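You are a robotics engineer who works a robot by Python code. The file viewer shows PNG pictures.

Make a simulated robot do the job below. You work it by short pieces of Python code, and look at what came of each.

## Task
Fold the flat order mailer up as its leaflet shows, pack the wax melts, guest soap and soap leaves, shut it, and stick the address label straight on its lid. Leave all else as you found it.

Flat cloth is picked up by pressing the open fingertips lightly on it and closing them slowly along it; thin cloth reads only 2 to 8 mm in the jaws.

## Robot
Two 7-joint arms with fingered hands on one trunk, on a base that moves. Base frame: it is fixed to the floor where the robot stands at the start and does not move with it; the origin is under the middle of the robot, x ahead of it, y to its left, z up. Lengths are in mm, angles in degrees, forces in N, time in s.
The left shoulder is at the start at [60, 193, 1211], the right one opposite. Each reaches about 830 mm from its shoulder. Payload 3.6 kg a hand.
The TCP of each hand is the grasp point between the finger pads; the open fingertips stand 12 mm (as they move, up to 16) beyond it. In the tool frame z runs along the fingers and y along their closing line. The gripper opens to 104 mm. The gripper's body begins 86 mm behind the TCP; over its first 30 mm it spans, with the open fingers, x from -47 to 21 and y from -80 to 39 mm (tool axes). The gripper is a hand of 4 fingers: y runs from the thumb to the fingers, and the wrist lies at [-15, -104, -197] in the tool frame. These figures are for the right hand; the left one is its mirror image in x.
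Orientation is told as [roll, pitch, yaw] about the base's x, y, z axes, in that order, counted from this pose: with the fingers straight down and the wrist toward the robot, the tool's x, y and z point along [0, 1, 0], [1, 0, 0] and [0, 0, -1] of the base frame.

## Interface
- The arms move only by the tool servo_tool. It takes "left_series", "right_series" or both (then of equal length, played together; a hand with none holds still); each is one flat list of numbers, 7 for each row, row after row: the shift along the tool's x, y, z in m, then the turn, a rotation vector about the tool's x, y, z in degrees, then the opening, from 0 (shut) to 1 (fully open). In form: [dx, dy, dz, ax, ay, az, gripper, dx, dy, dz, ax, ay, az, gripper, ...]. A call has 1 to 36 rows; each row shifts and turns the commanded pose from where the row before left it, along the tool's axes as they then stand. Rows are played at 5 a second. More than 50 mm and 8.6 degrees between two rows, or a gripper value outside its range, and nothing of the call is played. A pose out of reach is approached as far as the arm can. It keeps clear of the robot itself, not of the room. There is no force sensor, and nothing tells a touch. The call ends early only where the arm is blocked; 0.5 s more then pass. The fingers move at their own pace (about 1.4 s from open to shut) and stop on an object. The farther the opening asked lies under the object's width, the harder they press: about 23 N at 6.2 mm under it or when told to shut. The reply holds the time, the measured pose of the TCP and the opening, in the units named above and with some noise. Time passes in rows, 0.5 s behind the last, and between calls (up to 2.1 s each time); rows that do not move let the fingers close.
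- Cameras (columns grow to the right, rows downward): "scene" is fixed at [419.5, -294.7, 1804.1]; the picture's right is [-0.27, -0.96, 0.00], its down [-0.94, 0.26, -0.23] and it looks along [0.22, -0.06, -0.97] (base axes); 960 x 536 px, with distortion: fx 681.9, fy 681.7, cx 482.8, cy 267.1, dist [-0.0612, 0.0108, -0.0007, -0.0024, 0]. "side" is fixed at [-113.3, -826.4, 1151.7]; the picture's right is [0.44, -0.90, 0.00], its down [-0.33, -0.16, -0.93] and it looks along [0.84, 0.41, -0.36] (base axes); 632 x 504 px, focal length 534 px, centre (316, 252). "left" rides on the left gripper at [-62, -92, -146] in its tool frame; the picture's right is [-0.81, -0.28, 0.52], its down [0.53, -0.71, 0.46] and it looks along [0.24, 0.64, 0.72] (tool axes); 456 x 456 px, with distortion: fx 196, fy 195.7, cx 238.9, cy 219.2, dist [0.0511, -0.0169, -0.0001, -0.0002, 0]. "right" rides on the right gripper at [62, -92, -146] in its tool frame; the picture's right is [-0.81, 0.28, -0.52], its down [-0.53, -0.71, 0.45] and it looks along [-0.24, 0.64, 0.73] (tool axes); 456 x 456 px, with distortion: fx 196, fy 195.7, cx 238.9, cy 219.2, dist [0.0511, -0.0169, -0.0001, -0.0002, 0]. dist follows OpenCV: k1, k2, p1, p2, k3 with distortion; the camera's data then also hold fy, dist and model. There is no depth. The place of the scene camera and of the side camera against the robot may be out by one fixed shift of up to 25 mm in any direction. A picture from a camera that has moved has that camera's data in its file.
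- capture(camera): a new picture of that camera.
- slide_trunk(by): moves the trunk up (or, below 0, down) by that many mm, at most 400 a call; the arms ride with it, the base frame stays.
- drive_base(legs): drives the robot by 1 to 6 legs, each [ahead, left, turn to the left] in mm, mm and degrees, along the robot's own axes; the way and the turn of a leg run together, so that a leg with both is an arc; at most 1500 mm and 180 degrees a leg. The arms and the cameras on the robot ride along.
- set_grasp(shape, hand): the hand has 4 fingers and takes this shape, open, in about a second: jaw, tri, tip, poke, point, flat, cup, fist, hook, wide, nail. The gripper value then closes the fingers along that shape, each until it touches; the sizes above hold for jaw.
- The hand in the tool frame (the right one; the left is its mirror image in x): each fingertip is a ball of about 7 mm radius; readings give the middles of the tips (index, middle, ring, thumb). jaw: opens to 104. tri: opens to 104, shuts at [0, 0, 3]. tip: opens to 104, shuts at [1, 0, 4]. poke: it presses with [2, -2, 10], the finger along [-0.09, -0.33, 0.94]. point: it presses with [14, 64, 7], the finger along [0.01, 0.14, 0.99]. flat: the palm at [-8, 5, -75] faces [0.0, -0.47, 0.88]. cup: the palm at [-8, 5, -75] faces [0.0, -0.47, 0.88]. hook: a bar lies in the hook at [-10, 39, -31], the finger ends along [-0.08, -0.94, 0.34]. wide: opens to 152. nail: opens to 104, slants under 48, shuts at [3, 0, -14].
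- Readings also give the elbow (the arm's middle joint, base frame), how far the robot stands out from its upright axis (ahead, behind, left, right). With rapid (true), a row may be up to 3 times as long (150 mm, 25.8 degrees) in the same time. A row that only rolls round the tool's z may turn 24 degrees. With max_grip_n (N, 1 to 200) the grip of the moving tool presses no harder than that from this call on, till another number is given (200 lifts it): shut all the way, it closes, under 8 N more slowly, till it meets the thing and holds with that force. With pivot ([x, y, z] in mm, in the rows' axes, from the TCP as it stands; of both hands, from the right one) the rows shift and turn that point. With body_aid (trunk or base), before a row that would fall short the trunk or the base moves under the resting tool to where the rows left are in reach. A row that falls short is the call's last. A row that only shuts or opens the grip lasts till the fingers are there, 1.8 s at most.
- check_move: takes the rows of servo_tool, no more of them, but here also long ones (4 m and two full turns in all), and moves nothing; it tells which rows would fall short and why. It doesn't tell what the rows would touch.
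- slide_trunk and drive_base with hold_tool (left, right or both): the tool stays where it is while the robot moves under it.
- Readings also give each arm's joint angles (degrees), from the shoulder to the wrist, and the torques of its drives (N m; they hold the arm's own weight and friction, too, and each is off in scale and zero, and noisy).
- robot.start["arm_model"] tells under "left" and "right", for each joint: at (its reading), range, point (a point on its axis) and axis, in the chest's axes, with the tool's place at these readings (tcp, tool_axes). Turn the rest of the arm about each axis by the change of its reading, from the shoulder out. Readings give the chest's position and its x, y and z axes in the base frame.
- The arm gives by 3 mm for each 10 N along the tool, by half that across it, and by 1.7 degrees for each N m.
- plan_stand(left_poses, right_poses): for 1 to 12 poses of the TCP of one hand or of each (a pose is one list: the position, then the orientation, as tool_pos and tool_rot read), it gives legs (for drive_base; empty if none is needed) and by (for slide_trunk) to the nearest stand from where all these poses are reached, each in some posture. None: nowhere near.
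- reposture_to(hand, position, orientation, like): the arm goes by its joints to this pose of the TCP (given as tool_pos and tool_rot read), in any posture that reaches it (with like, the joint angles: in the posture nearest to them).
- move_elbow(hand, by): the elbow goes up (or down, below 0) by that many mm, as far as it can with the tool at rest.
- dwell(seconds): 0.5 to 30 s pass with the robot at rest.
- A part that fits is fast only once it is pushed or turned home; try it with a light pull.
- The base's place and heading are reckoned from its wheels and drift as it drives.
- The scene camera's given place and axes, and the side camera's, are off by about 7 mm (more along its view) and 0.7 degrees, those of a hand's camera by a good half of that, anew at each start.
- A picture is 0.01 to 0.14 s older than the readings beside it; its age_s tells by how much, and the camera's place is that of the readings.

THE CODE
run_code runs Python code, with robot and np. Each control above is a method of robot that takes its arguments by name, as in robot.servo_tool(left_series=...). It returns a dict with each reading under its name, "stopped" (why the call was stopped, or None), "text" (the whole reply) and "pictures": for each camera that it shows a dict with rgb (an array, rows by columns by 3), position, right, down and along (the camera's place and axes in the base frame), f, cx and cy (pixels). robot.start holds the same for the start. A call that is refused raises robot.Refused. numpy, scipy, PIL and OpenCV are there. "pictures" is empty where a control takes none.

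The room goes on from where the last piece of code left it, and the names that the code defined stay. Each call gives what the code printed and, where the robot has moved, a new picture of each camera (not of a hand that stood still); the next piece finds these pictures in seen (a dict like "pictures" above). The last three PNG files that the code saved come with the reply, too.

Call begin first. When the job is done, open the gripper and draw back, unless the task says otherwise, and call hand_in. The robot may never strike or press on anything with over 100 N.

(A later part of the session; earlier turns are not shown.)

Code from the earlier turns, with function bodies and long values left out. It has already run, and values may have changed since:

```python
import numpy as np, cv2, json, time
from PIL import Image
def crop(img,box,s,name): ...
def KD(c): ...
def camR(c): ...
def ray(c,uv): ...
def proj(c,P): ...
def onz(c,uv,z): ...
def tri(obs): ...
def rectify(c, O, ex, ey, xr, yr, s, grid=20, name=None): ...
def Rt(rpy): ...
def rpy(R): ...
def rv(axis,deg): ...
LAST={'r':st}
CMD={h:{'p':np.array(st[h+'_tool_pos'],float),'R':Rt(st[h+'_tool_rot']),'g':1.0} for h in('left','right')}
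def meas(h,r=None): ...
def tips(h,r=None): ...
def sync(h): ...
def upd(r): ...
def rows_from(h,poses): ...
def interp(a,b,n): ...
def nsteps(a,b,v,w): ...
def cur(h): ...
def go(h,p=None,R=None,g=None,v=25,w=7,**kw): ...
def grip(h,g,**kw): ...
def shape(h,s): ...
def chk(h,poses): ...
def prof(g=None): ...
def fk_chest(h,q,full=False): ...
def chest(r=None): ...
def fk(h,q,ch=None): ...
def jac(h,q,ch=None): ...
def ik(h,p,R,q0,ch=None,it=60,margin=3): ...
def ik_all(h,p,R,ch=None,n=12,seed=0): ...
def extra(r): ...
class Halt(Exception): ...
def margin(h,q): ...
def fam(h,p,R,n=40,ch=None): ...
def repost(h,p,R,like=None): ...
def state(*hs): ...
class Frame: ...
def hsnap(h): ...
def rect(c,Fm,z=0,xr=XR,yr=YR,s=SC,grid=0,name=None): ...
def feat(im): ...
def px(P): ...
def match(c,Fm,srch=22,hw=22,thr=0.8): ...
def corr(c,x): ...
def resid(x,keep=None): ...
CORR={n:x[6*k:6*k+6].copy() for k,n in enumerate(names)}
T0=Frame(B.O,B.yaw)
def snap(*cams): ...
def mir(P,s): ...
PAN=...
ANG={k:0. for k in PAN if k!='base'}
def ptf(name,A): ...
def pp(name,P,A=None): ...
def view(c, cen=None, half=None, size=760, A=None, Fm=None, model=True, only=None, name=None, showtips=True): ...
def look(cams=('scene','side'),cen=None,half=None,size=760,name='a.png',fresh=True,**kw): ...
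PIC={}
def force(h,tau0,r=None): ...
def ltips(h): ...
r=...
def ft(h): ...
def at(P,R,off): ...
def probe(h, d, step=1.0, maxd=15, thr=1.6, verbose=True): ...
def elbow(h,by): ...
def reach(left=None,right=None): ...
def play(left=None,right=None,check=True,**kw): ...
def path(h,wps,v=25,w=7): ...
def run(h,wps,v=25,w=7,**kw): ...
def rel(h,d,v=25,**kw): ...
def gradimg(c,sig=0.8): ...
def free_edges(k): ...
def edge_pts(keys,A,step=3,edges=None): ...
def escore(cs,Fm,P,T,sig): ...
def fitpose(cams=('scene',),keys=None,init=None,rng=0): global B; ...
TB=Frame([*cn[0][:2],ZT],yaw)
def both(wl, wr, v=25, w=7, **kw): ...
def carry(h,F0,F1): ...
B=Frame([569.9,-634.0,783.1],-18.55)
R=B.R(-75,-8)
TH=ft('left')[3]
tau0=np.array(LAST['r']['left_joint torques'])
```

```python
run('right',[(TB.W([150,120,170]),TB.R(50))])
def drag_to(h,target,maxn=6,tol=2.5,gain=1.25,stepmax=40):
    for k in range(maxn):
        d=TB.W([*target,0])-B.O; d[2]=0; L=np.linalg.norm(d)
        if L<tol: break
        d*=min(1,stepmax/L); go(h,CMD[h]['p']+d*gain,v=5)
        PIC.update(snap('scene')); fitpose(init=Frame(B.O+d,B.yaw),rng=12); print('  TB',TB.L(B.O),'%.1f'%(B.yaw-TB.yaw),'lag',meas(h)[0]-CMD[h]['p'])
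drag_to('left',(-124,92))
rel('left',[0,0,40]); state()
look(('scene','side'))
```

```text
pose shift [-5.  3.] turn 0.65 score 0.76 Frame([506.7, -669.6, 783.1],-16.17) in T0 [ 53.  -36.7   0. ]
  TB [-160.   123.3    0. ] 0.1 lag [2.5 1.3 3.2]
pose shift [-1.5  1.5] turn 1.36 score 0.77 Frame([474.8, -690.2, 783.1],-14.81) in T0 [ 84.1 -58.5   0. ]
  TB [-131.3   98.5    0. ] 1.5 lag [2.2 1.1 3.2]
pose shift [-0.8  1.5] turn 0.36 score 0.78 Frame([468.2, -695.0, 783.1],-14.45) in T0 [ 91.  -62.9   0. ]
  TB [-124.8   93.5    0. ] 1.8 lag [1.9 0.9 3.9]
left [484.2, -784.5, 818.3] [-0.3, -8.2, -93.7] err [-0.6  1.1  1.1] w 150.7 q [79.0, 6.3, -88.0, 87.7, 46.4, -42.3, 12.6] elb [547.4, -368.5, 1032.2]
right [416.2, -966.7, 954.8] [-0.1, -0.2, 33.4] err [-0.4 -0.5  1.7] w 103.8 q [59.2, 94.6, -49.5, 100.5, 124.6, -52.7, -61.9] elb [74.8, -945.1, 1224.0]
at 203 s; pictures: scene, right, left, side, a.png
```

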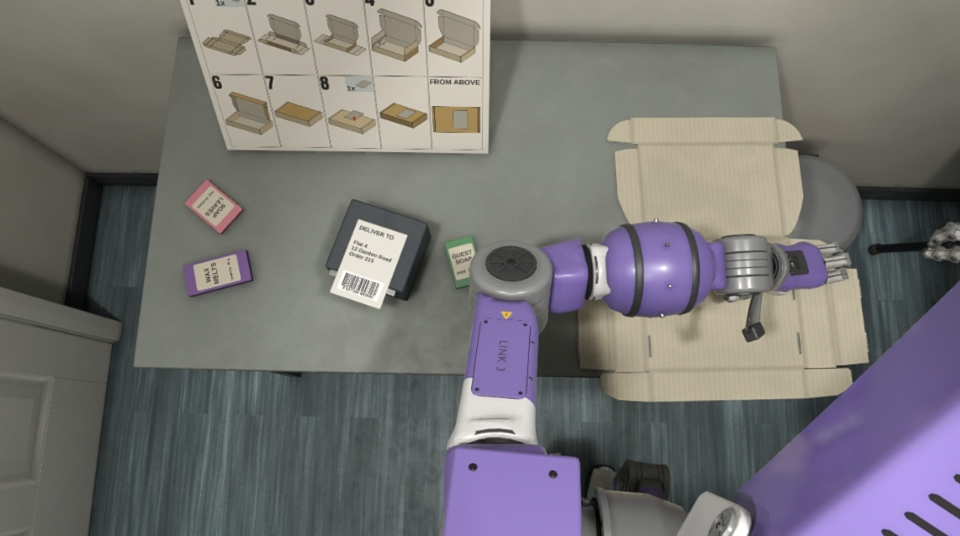

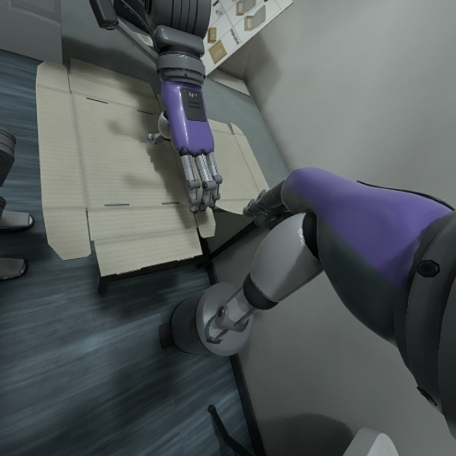

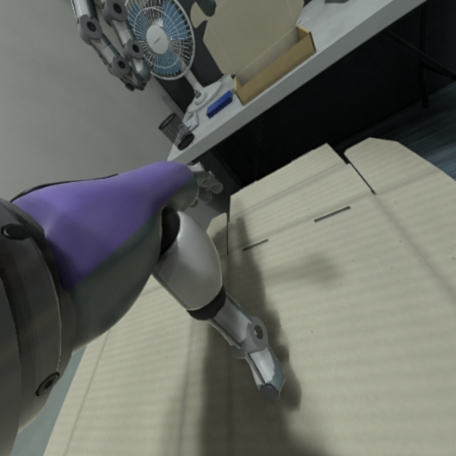

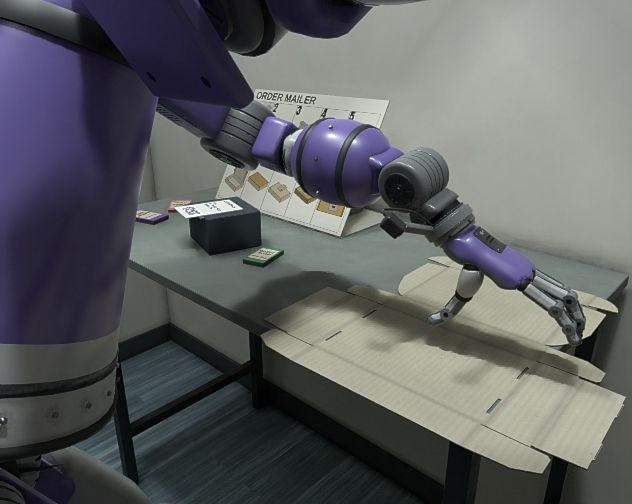

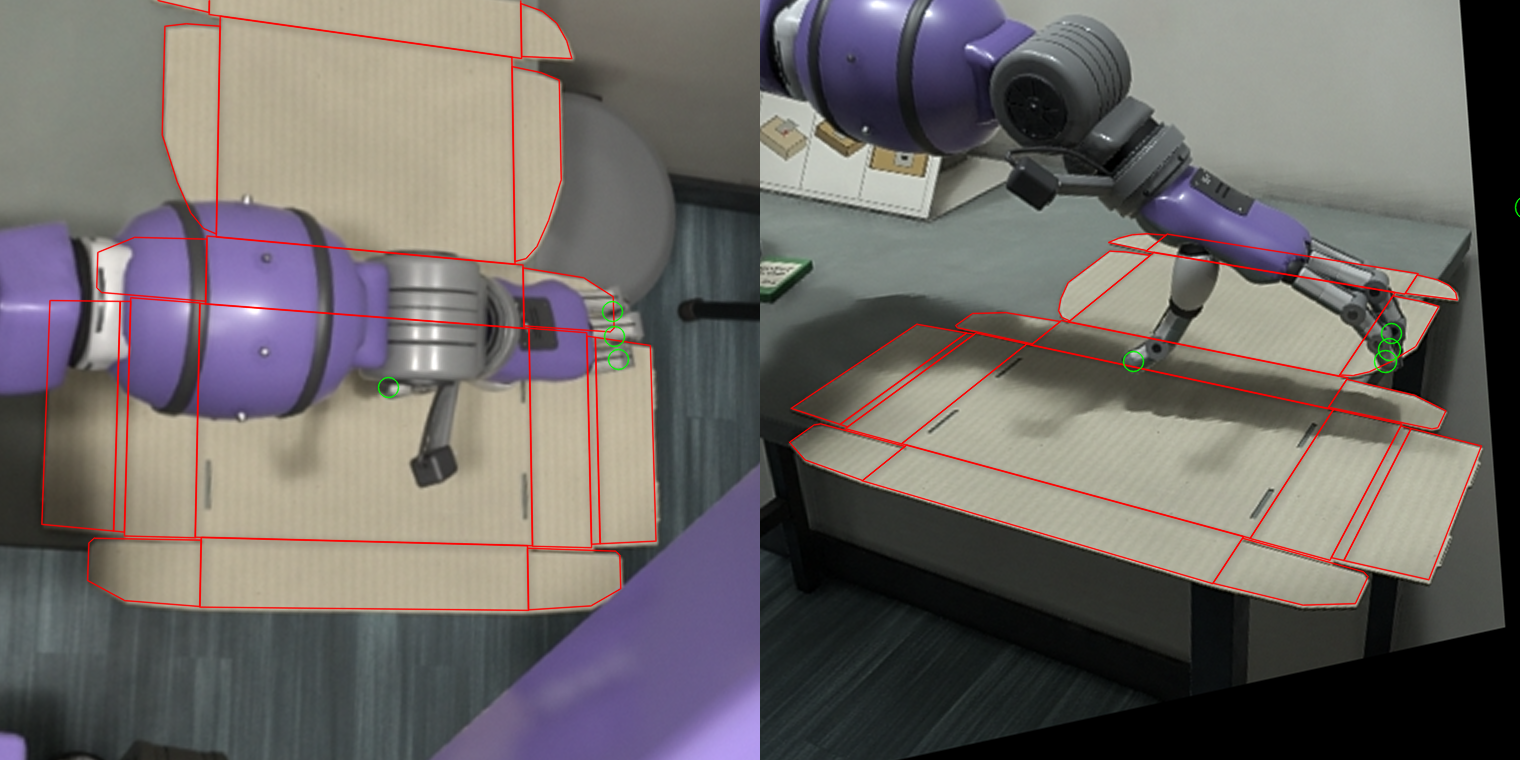

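```python
DR={'a':0.,'t':np.zeros(3)}
def fixcam(c):
    Rz=rv([0,0,1],DR['a']) if DR['a'] else np.eye(3); c=dict(c)
    c['position']=Rz@c['position']+DR['t']
    for k in('right','down','along'): c[k]=Rz@c[k]
    return c
def snap(*cams):
    out={}
    for n in cams:
        r=upd(robot.capture(camera=n)); c=corr(r['pictures'][n],CORR[n])
        if n in('scene','side'): c=fixcam(c)
        c['name']=n; c['tips']={h:tips(h) for h in('left','right')}; out[n]=c
    return out
def apply_drift(Bs,Bw):
    global TB,T0,B
    a=Bw.yaw-Bs.yaw; Rz=rv([0,0,1],a) if a else np.eye(3); t=Bw.O-Rz@Bs.O
    DR['a']+=a; DR['t']=Rz@DR['t']+t
    TB=Frame(Rz@TB.O+t,TB.yaw+a); T0=Frame(Rz@T0.O+t,T0.yaw+a); B=Bw
    print('drift',Bw.O-Bs.O,'%.2f'%a)
run('left',[(B.W([-60,20,110]),B.R(-70)),(B.W([-250,-10,140]),B.R(-50))]); shape('left','jaw')
run('right',[(B.W([110,-10,140]),B.R(50))])
r=upd(robot.drive_base(legs=[[0,0,4.5],[0,-115,0]])); print(r['stopped'],extra(r),r['robot x, y, heading']); sync('left');sync('right')
both([(B.W([-190,20,130]),B.R(-50))],[(B.W([190,20,130]),B.R(50))]); robot.dwell(seconds=0.5)
PIC.update(snap('scene','side','left','right'))
Bs=fitpose(('scene',)); 
for n in('left','right'): fitpose((n,),init=Bs,rng=12)
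Bw=fitpose(('left','right'),init=B); apply_drift(Bs,Bw); state()
print('robot',TB.L([*LAST['r']['robot x, y, heading'][:2],0]))
look(('scene','side','left','right'))
```

```text
Traceback (most recent call last):
  File "code31", line 21, in <module>
    run('left',[(B.W([-60,20,110]),B.R(-70)),(B.W([-250,-10,140]),B.R(-50))]); shape('left','jaw')
    ~~~^^^^^^^^^^^^^^^^^^^^^^^^^^^^^^^^^^^^^^^^^^^^^^^^^^^^^^^^^^^^^^^^^^^^^^
  File "code18", line 21, in run
    def run(h,wps,v=25,w=7,**kw): return play(**{h:path(h,wps,v,w)},**kw)
                                         ~~~~^^^^^^^^^^^^^^^^^^^^^^^^^^^^
  File "code18", line 12, in play
    if bad: raise Halt('not played: '+str(bad))
            ^^^^^^^^^^^^^^^^^^^^^^^^^^^^^^^^^^^
Halt: not played: ['left hand would fall short: row 14, 15 (row 14: joint 4 at its end (1 is at the shoulder); short by 25.0 mm and 3.0 degrees; the last pose is in reach with the trunk moved by 50.0 mm; with body_aid the robot looks for a place from which the rows are in reach)']
at 203 s; pictures: scene, side
```

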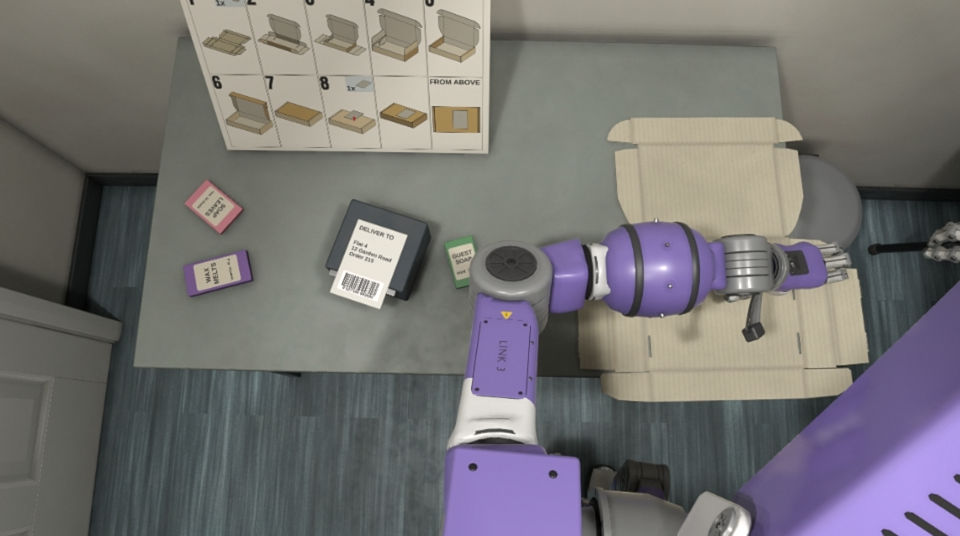

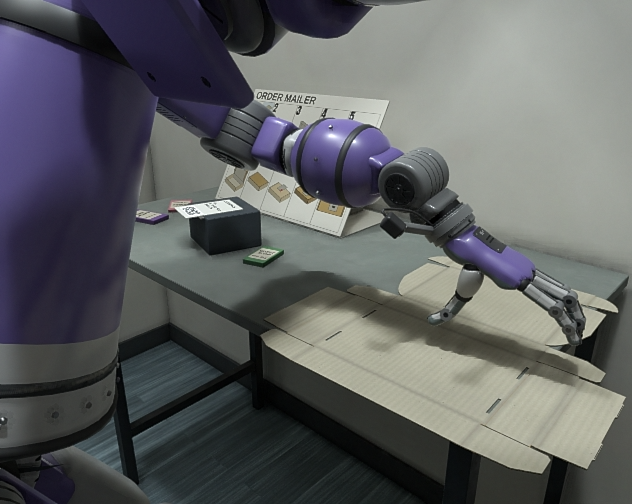

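```python
run('left',[(B.W([-60,20,110]),B.R(-70)),(B.W([-270,50,120]),B.R(-55))]); shape('left','jaw')
run('right',[(B.W([110,30,120]),B.R(55))])
r=upd(robot.drive_base(legs=[[0,0,4.5],[0,-115,0]])); print(r['stopped'],extra(r),r['robot x, y, heading']); sync('left');sync('right')
both([(B.W([-170,50,110]),B.R(-55))],[(B.W([170,50,110]),B.R(55))]); robot.dwell(seconds=0.5)
PIC.update(snap('scene','side','left','right'))
Bs=fitpose(('scene',)); 
for n in('left','right'): fitpose((n,),init=Bs,rng=12)
Bw=fitpose(('left','right'),init=B); apply_drift(Bs,Bw); state()
print('robot',TB.L([*LAST['r']['robot x, y, heading'][:2],0]))
look(('scene','side','left','right'))
```

```text
None [] [146.1, -558.4, -16.0]
pose shift [ 1.3 -1.9] turn -0.03 score 0.77 Frame([466.0, -695.8, 783.1],-14.48) in T0 [ 92.6 -64.6   0. ]
pose shift [ 0.1 -0.4] turn -0.12 score 0.51 Frame([465.5, -695.8, 783.1],-14.60) in T0 [ 92.8 -65.    0. ]
pose shift [1.8 0.9] turn -0.10 score 0.58 Frame([466.4, -697.7, 783.1],-14.58) in T0 [ 94.2 -63.5   0. ]
pose shift [-0.8 -0.5] turn 0.02 score 1.05 Frame([466.1, -696.8, 783.1],-14.56) in T0 [ 93.4 -64.1   0. ]
drift [ 0.2 -1.   0. ] -0.08
left [558.0, -543.2, 892.7] [-0.1, -0.1, -69.3] err [-1.  -0.4 -0.4] w 96.1 q [81.4, 65.9, -79.4, 129.9, 58.4, -47.3, 14.9] elb [461.3, -164.3, 1134.7]
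right [474.8, -871.1, 894.5] [0.0, -0.1, 40.3] err [0.7 1.  1.4] w 103.8 q [62.1, 75.5, -56.3, 122.9, 80.3, -45.7, -15.8] elb [143.3, -1062.9, 1140.8]
robot [-166.  -254.4 -783.1]
at 215 s; pictures: scene, right, left, side, a.png
```

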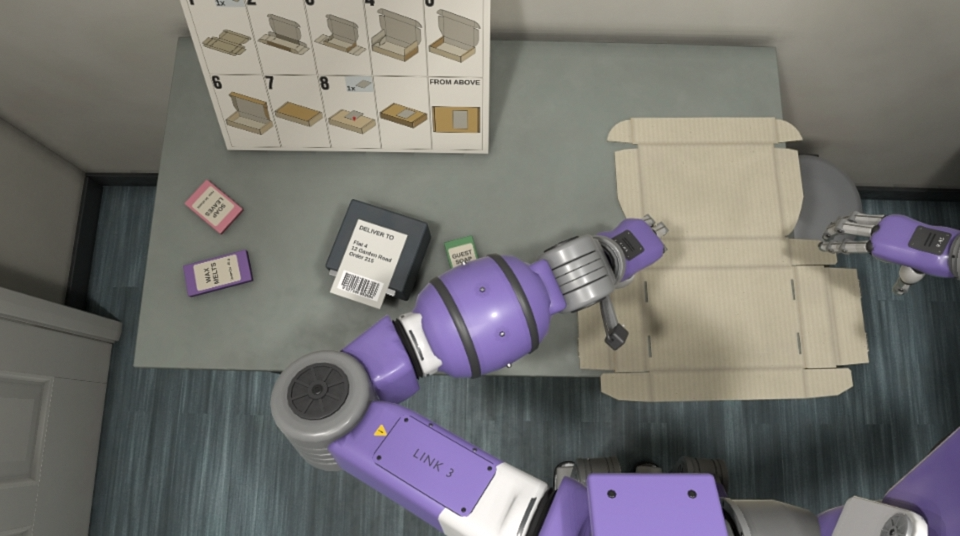

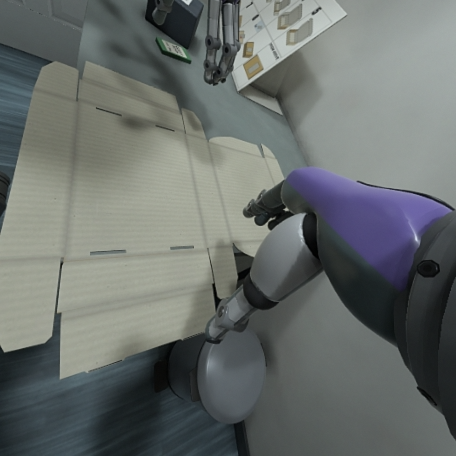

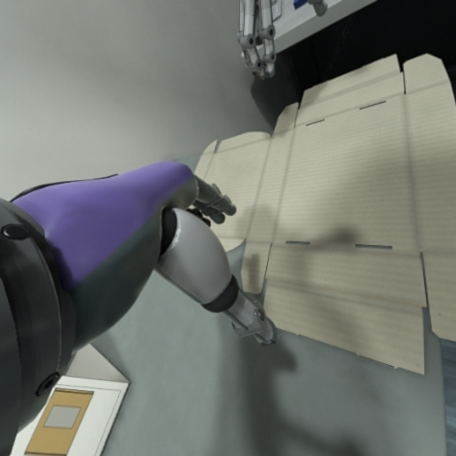

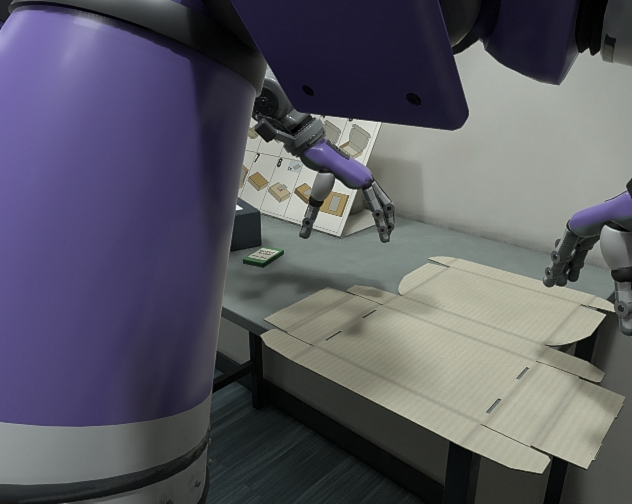

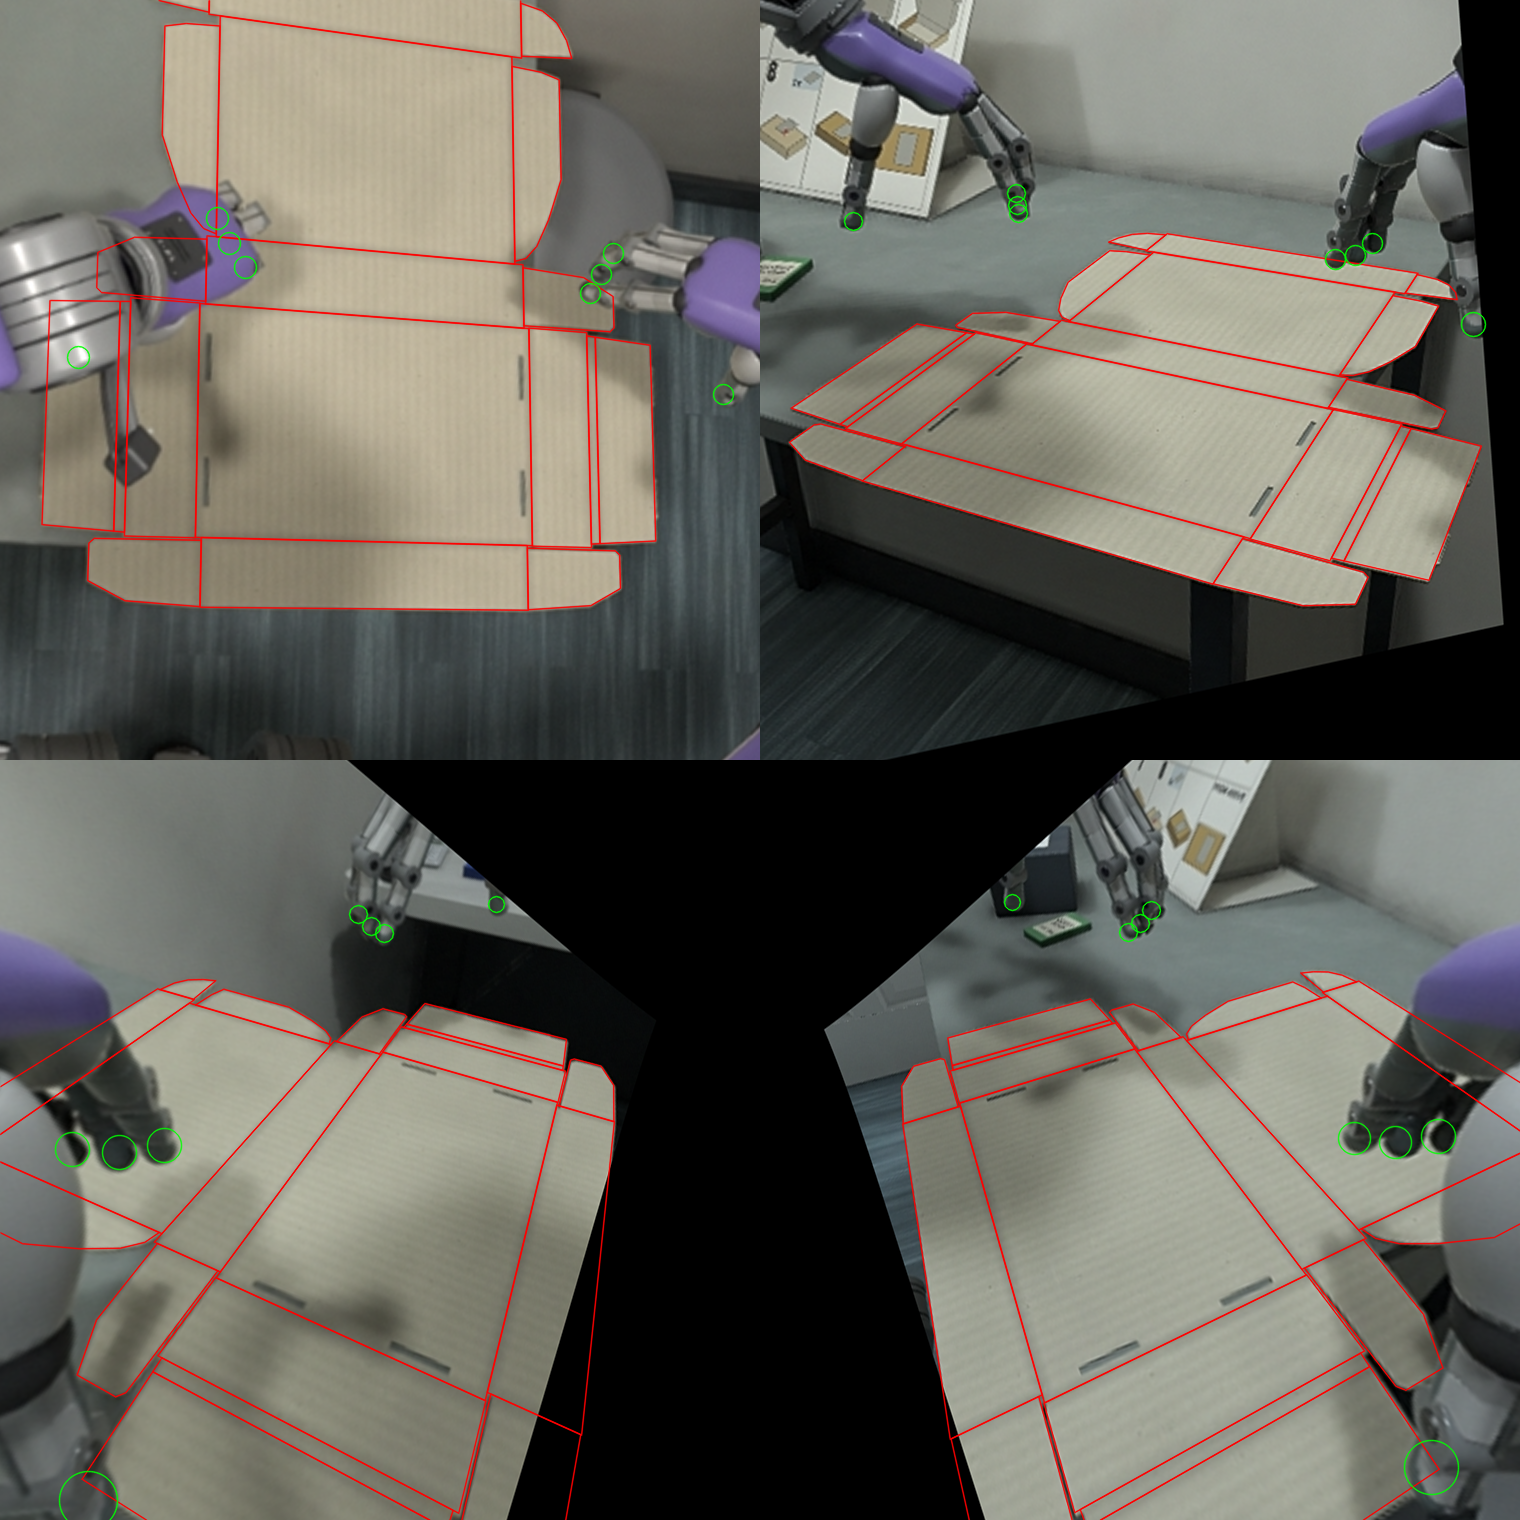

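```python
MCP=[(9,33,-88),(-11,37,-88),(-31,33,-86)]; TB0=(3,-17,-90)
def _f(i,x,*yz): 
    xs=np.linspace(MCP[i][0],x,4); return np.array([MCP[i]]+[(xs[k+1],*yz[k]) for k in range(3)],float)
def _t(xs,*yz): return np.array([TB0]+[(xs[k],*yz[k]) for k in range(3)],float)
J1=np.array([_f(0,6,(50,-40),(55,-14),(58,3)),_f(1,-11,(66,-42),(68,-14),(59,4)),_f(2,-28,(61,-46),(66,-18),(59,0)),_t((2,1,0),(-39,-52),(-54,-20),(-60,2))])
J3=np.array([_f(0,6,(32,-38),(30,-13),(22,4)),_f(1,-11,(52,-38),(42,-11),(23,4)),_f(2,-27,(49,-41),(40,-13),(23,0)),_t((2,1,0),(-34,-52),(-27,-19),(-23,3))])
J0=np.array([_f(0,6,(16,-38),(10,-13),(4,4)),_f(1,-11,(40,-34),(24,-9),(4,3)),_f(2,-27,(35,-38),(21,-12),(4,0)),_t((2,1,0),(-20,-50),(-8,-18),(-6,3))])
CUR=np.array([_f(1,-9,(35,-34),(4,-35),(-4,-47)),_f(2,-25,(28,-38),(0,-42),(-7,-56))])
def joints(sh,g):
    J=J0+(J3-J0)*g/0.3 if g<0.3 else J3+(J1-J3)*(g-0.3)/0.7
    J=J.copy()
    if sh in('tip','nail','poke'): J[1:3]=CUR; J[0,:,0]=np.linspace(9,1,4)
    if sh=='nail' and g<0.47:
        w=52*g+7; J[0]=_f(0,2,(39+0.53*w,-40-0.1*w),(w+17,-20),(w,-14)); J[3]=_t((2,1,1),(-33-0.37*w,-54),(-w-18,-20),(-w,-14))
    if sh=='poke': J[0]=_f(0,2,(15,-38),(8,-13),(1,3)); J[3]=_t((8,8,6),(-36,-52),(-15,-28),(-3.5,-41))
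    if sh=='point': J=np.array([_f(0,14,(53,-40),(60,-16),(63,1)),_f(1,-10,(24,-35),(-3,-42),(-7,-57)),_f(2,-24,(20,-39),(-6,-48),(-10,-62)),_t((18,20,17),(-5,-55),(14,-35),(31,-27))])
    if sh=='flat': J=np.array([_f(0,13,(66,-55),(85,-37),(97,-25)),_f(1,-12,(72,-53),(93,-32),(106,-19)),_f(2,-33,(66,-55),(86,-36),(98,-24)),_t((25,35,41),(12,-70),(38,-55),(57,-47))])
    if sh=='hook': J=np.array([_f(0,8,(62,-50),(51,-24),(33,-16)),_f(1,-11,(68,-45),(56,-18),(37,-10)),_f(2,-28,(64,-49),(51,-23),(32,-16)),_t((28,42,49),(10,-68),(33,-52),(50,-42))])
    if sh=='wide': J=np.array([_f(0,6,(65,-53),(77,-31),(82,-13)),_f(1,-11,(75,-57),(84,-32),(82,-13)),_f(2,-28,(70,-60),(82,-35),(82,-15)),_t((2,1,0),(-42,-53),(-62,-23),(-83,-14))])
    return J
def spheres(h,sh,g):
    J=joints(sh,g);S=[];N=[]
    for i,n in enumerate(('index','middle','ring','thumb')):
        for k in range(3):
            m=5 if k==0 else 3
            for t in np.arange(1,m+1)/m:
                r=7.5 if i<3 else 8
                if i==3 and k==0: r=15-5*t*t
                S.append([*(J[i,k]+(J[i,k+1]-J[i,k])*t),r]); N.append(n+('.tip' if (k==2 and t==1) else '.%d'%k))
    for x in(-30,-12,4):
        for y,z,r in((24,-92,17),(5,-101,19),(-18,-111,22),(-42,-122,24)): S.append([x*(1 if y>-30 else .6)-(0 if y>-30 else 5),y,z,r]);N.append('palm')
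    S+=[[-15,-68,-148,38],[-15,-104,-197,54],[68,-100,-155,23],[35,-88,-158,14]];N+=['flange','wrist','camera','camera']
    S=np.array(S,float)
    if h=='left': S[:,0]*=-1
    return S,N
def hand_w(h,pose=None,sh=None):
    p,R,g=pose or cur(h); S,N=spheres(h,sh or LAST['r'][h+'_shape'],g); return p+S[:,:3]@R.T,S[:,3],N
def poly_d(Q,poly):
    P=np.array(poly,float);d=np.full(len(Q),1e9);cr=[]
    for i in range(len(P)):
        a,b=P[i],P[(i+1)%len(P)];e=b-a;t=np.clip((Q-a)@e/(e@e),0,1);d=np.minimum(d,np.linalg.norm(Q-a-t[:,None]*e,axis=1));cr.append(e[0]*(Q[:,1]-a[1])-e[1]*(Q[:,0]-a[0]))
    cr=np.array(cr);d[(cr>=0).all(0)|(cr<=0).all(0)]=0;return d
def clear(h,pose=None,A=None,sh=None,lim=6,other=True,opose=None):
    C,r,N=hand_w(h,pose,sh);L=B.L(C);out={}
    def add(k,d):
        for i in np.where(d<lim)[0]:
            key=(k,N[i]); out[key]=min(out.get(key,99),round(float(d[i]),1))
    for k in PAN:
        R,t=ptf(k,A or ANG);Q=(L-t)@R; add(k,np.hypot(poly_d(Q[:,:2],PAN[k][3]),np.maximum(np.abs(Q[:,2]+.75)-.75,0))-r)
    Q=TB.L(C); add('table',np.linalg.norm(np.maximum(np.maximum(np.array([-1014,0,-30])-Q,Q-[0,557,-1.5]),0),axis=1)-r)
    if other:
        o='left' if h=='right' else 'right'; C2,r2,_=hand_w(o,opose); add('OTHER',(np.linalg.norm(C[:,None]-C2[None],axis=2)-r2).min(1)-r-10)
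    return out
def fmt(o): return ', '.join(f'{a}/{b}:{d}' for (a,b),d in sorted(o.items(),key=lambda x:x[1])[:8])
def drawhand(v,h,im=None,pose=None,sh=None):
    im=v['im'] if im is None else im; C,r,N=hand_w(h,pose,sh)
    for c,rr in zip(C,r):
        dd=(c-v['position'])@v['along']
        if dd>60:
            q=proj(v,c)[0]
            if np.abs(q).max()<5000: cv2.circle(im,(int(q[0]),int(q[1])),int(rr*v['f']/dd),(255,255,0),1,cv2.LINE_AA)
    return im
a=view(PIC['side'],[-190,40,190],150,model=False,showtips=False); b=view(PIC['scene'],[-190,40,190],150,model=False,showtips=False)
Image.fromarray(np.hstack([drawhand(a,'left'),drawhand(b,'left')])).save('a.png')
```

```text
at 215 s; pictures: a.png
```

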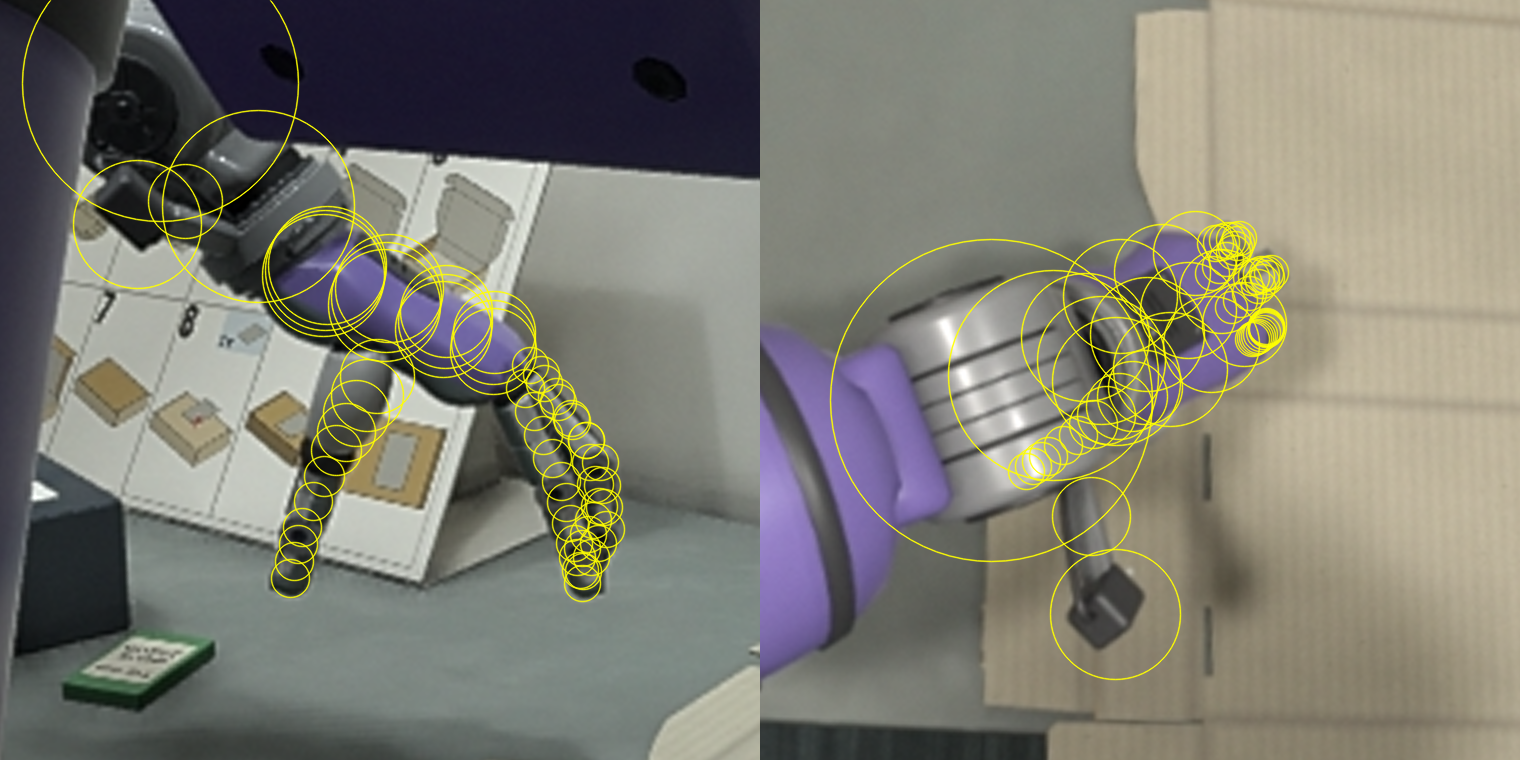

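```python
_sph=spheres
def spheres(h,sh,g):
    S,N=_sph(h,sh,g)
    for i,n in enumerate(N):
        if n=='palm': S[i,2]+=3; S[i,1]-=2; S[i,3]+=1.5
        if n=='thumb.0': S[i,1]-=3
    return S,N
def Aw(**k): return {**ANG,**k}
shape('right','nail'); grip('right',0.44); TH=ft('right')[3]; print(TH)
def fw(th,X=60,rad=39,off=9.5):
    R=B.R(20,np.interp(th,[0,50,130],[-25,-8,0])); return (at(pp('front',(X,-78.7-rad,-off),Aw(front=th)),R,TH),R,0.44)
pinL=(B.W([-52,-8,11]),B.R(-85),0.9)
print('pin',fmt(clear('left',pinL,other=False)))
for th in(0,20,40,60,90,110,130,150):
    print(th,fmt(clear('right',fw(th),Aw(front=th),opose=pinL)),'|',fmt({k:v for k,v in clear('left',pinL,Aw(front=th),other=False).items() if k[0] not in('base','table')}))
wp=[(B.W([130,-60,50]),B.R(35,-10)),(fw(0)[0]+B.M@[0,-25,45],fw(0)[1]),(fw(0)[0]+B.M@[0,-25,-3],),(fw(0)[0]+B.M@[0,0,-3],)]
print(reach(right=path('right',wp+[fw(t) for t in range(0,131,10)])))
```

```text
[  1.8 -27.7 -15.4]
pin base/middle.tip:-0.5, base/index.tip:0.4, base/thumb.tip:0.9, table/middle.tip:1.0, table/index.tip:1.9, table/thumb.tip:2.4, base/ring.tip:3.5, table/ring.tip:5.0
0 front/thumb.tip:2.2, front/thumb.2:2.9 | 
20 front/thumb.tip:2.3, front/thumb.2:4.3 | 
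40 front/thumb.tip:2.3, front/thumb.2:5.5 | 
60 front/thumb.tip:2.2 | 
90 front/thumb.tip:1.7 | 
110 OTHER/index.1:-1.9, OTHER/index.0:-0.1, front/thumb.tip:1.1, OTHER/index.2:5.5 | 
130 OTHER/index.1:-6.2, OTHER/index.0:-4.2, OTHER/index.2:-0.2, front/thumb.tip:0.5 | 
150 OTHER/index.0:-2.2, OTHER/index.1:-1.5, front/thumb.tip:-0.3, OTHER/index.2:-0.2, front/thumb.2:4.2, OTHER/index.tip:4.4 | 
[]
at 220 s; pictures: scene, right, side
```

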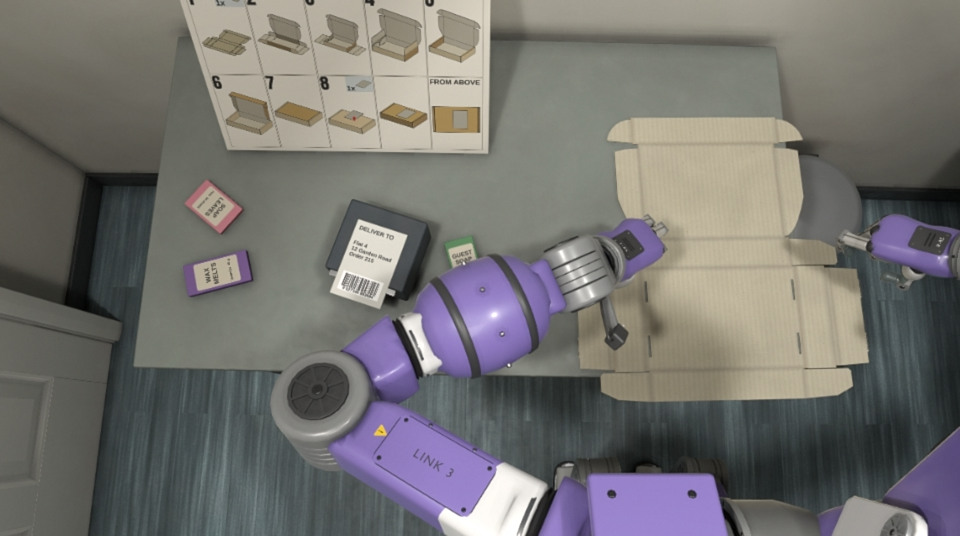

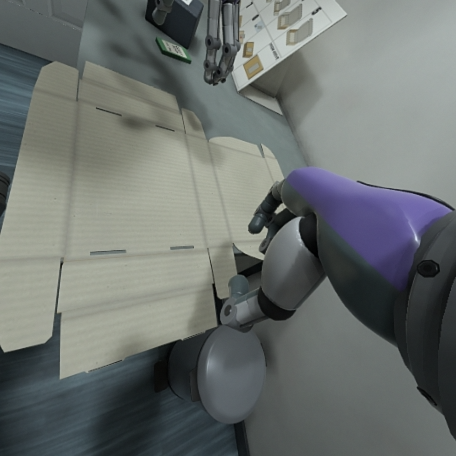

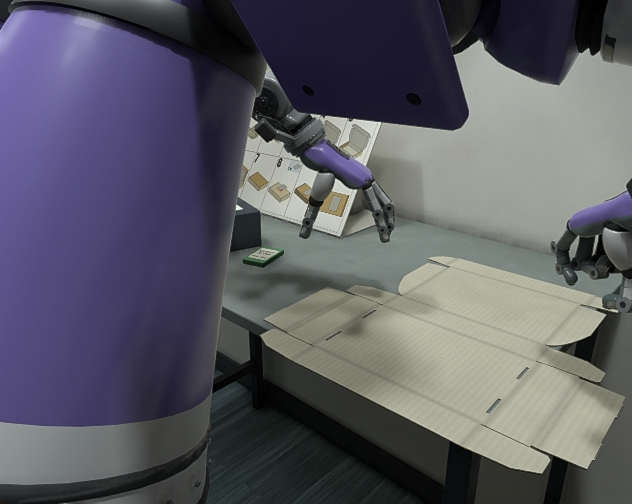

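```python
def fw(th,X=75,rad=39,off=9.5):
    R=B.R(12,np.interp(th,[0,50,130],[-25,-8,0])); return (at(pp('front',(X,-78.7-rad,-off),Aw(front=th)),R,TH),R,0.44)
run('left',[(B.W([-58,-8,40]),B.R(-85),0.9)]); grip('left',0.9); print(ft('left'))
run('left',[(B.W([-58,-8,14]),),(B.W([-58,-8,6]),None,None,2)]); state('left'); print(ltips('left'))
wp=[(B.W([140,-50,50]),B.R(35,-10)),(fw(0)[0]+B.M@[0,-25,45],fw(0)[1]),(fw(0)[0]+B.M@[0,-25,-3],),(fw(0)[0]+B.M@[0,0,-3],None,None,8)]
run('right',wp); state('right'); print(ltips('right'))
look(('scene','side','left','right'),[40,-90,10],120,name='a.png')
tau0=np.array(LAST['r']['right_joint torques'])
run('right',[fw(t) for t in range(0,46,5)]); print(force('right',tau0)@B.M); state(); print(ltips('right'))
ANG['front']=42
look(('scene','side','left','right'),[40,-90,10],120,name='b.png')
```

```text
[[ -4.1  53.2   4. ]
 [ 11.4  53.7   4.5]
 [ 27.5  54.5   0.3]
 [  0.5 -55.    3. ]]
left [472.6, -639.5, 791.9] [0.1, -0.9, -99.8] err [-0.4 -0.9  2.8] w 90.9 q [76.0, 43.7, -90.5, 116.9, 58.7, -41.8, -9.8] elb [500.1, -254.8, 1062.7]
[[  -3.6   -7.8    5.6]
 [  -5.4    7.2    7.2]
 [  -5.    23.8    9.4]
 [-111.9  -12.2    4.9]]
right [364.5, -742.2, 769.7] [-0.1, -25.3, -2.5] err [-0.3  0.8  1.4] w 45.6 q [7.0, 54.0, -63.8, 129.1, -62.6, -56.3, 91.9] elb [37.4, -972.2, 1014.4]
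[[  63.8  -66.7   11.9]
 [  82.9 -107.2   27.9]
 [ 100.6 -111.4   33.1]
 [  75.6 -120.   -13. ]]
[-1.9  3.7  5.4]
left [472.6, -639.2, 794.6] [0.2, -0.9, -99.8] err [-0.4 -0.6  5.5] w 91.4 q [76.0, 43.8, -90.5, 117.0, 58.7, -41.8, -9.8] elb [497.7, -258.1, 1058.4]
right [366.9, -741.4, 793.1] [-0.1, -10.2, -2.2] err [-0.8  2.7 -0.3] w 45.0 q [16.4, 56.0, -63.1, 141.2, -29.5, -65.9, 71.3] elb [71.9, -990.6, 1017.5]
[[  61.1  -58.8   29. ]
 [  79.1  -93.7   55.8]
 [  96.5  -96.2   62.8]
 [  73.8 -116.5   19. ]]
at 232 s; pictures: scene, right, left, side, a.png, b.png
```

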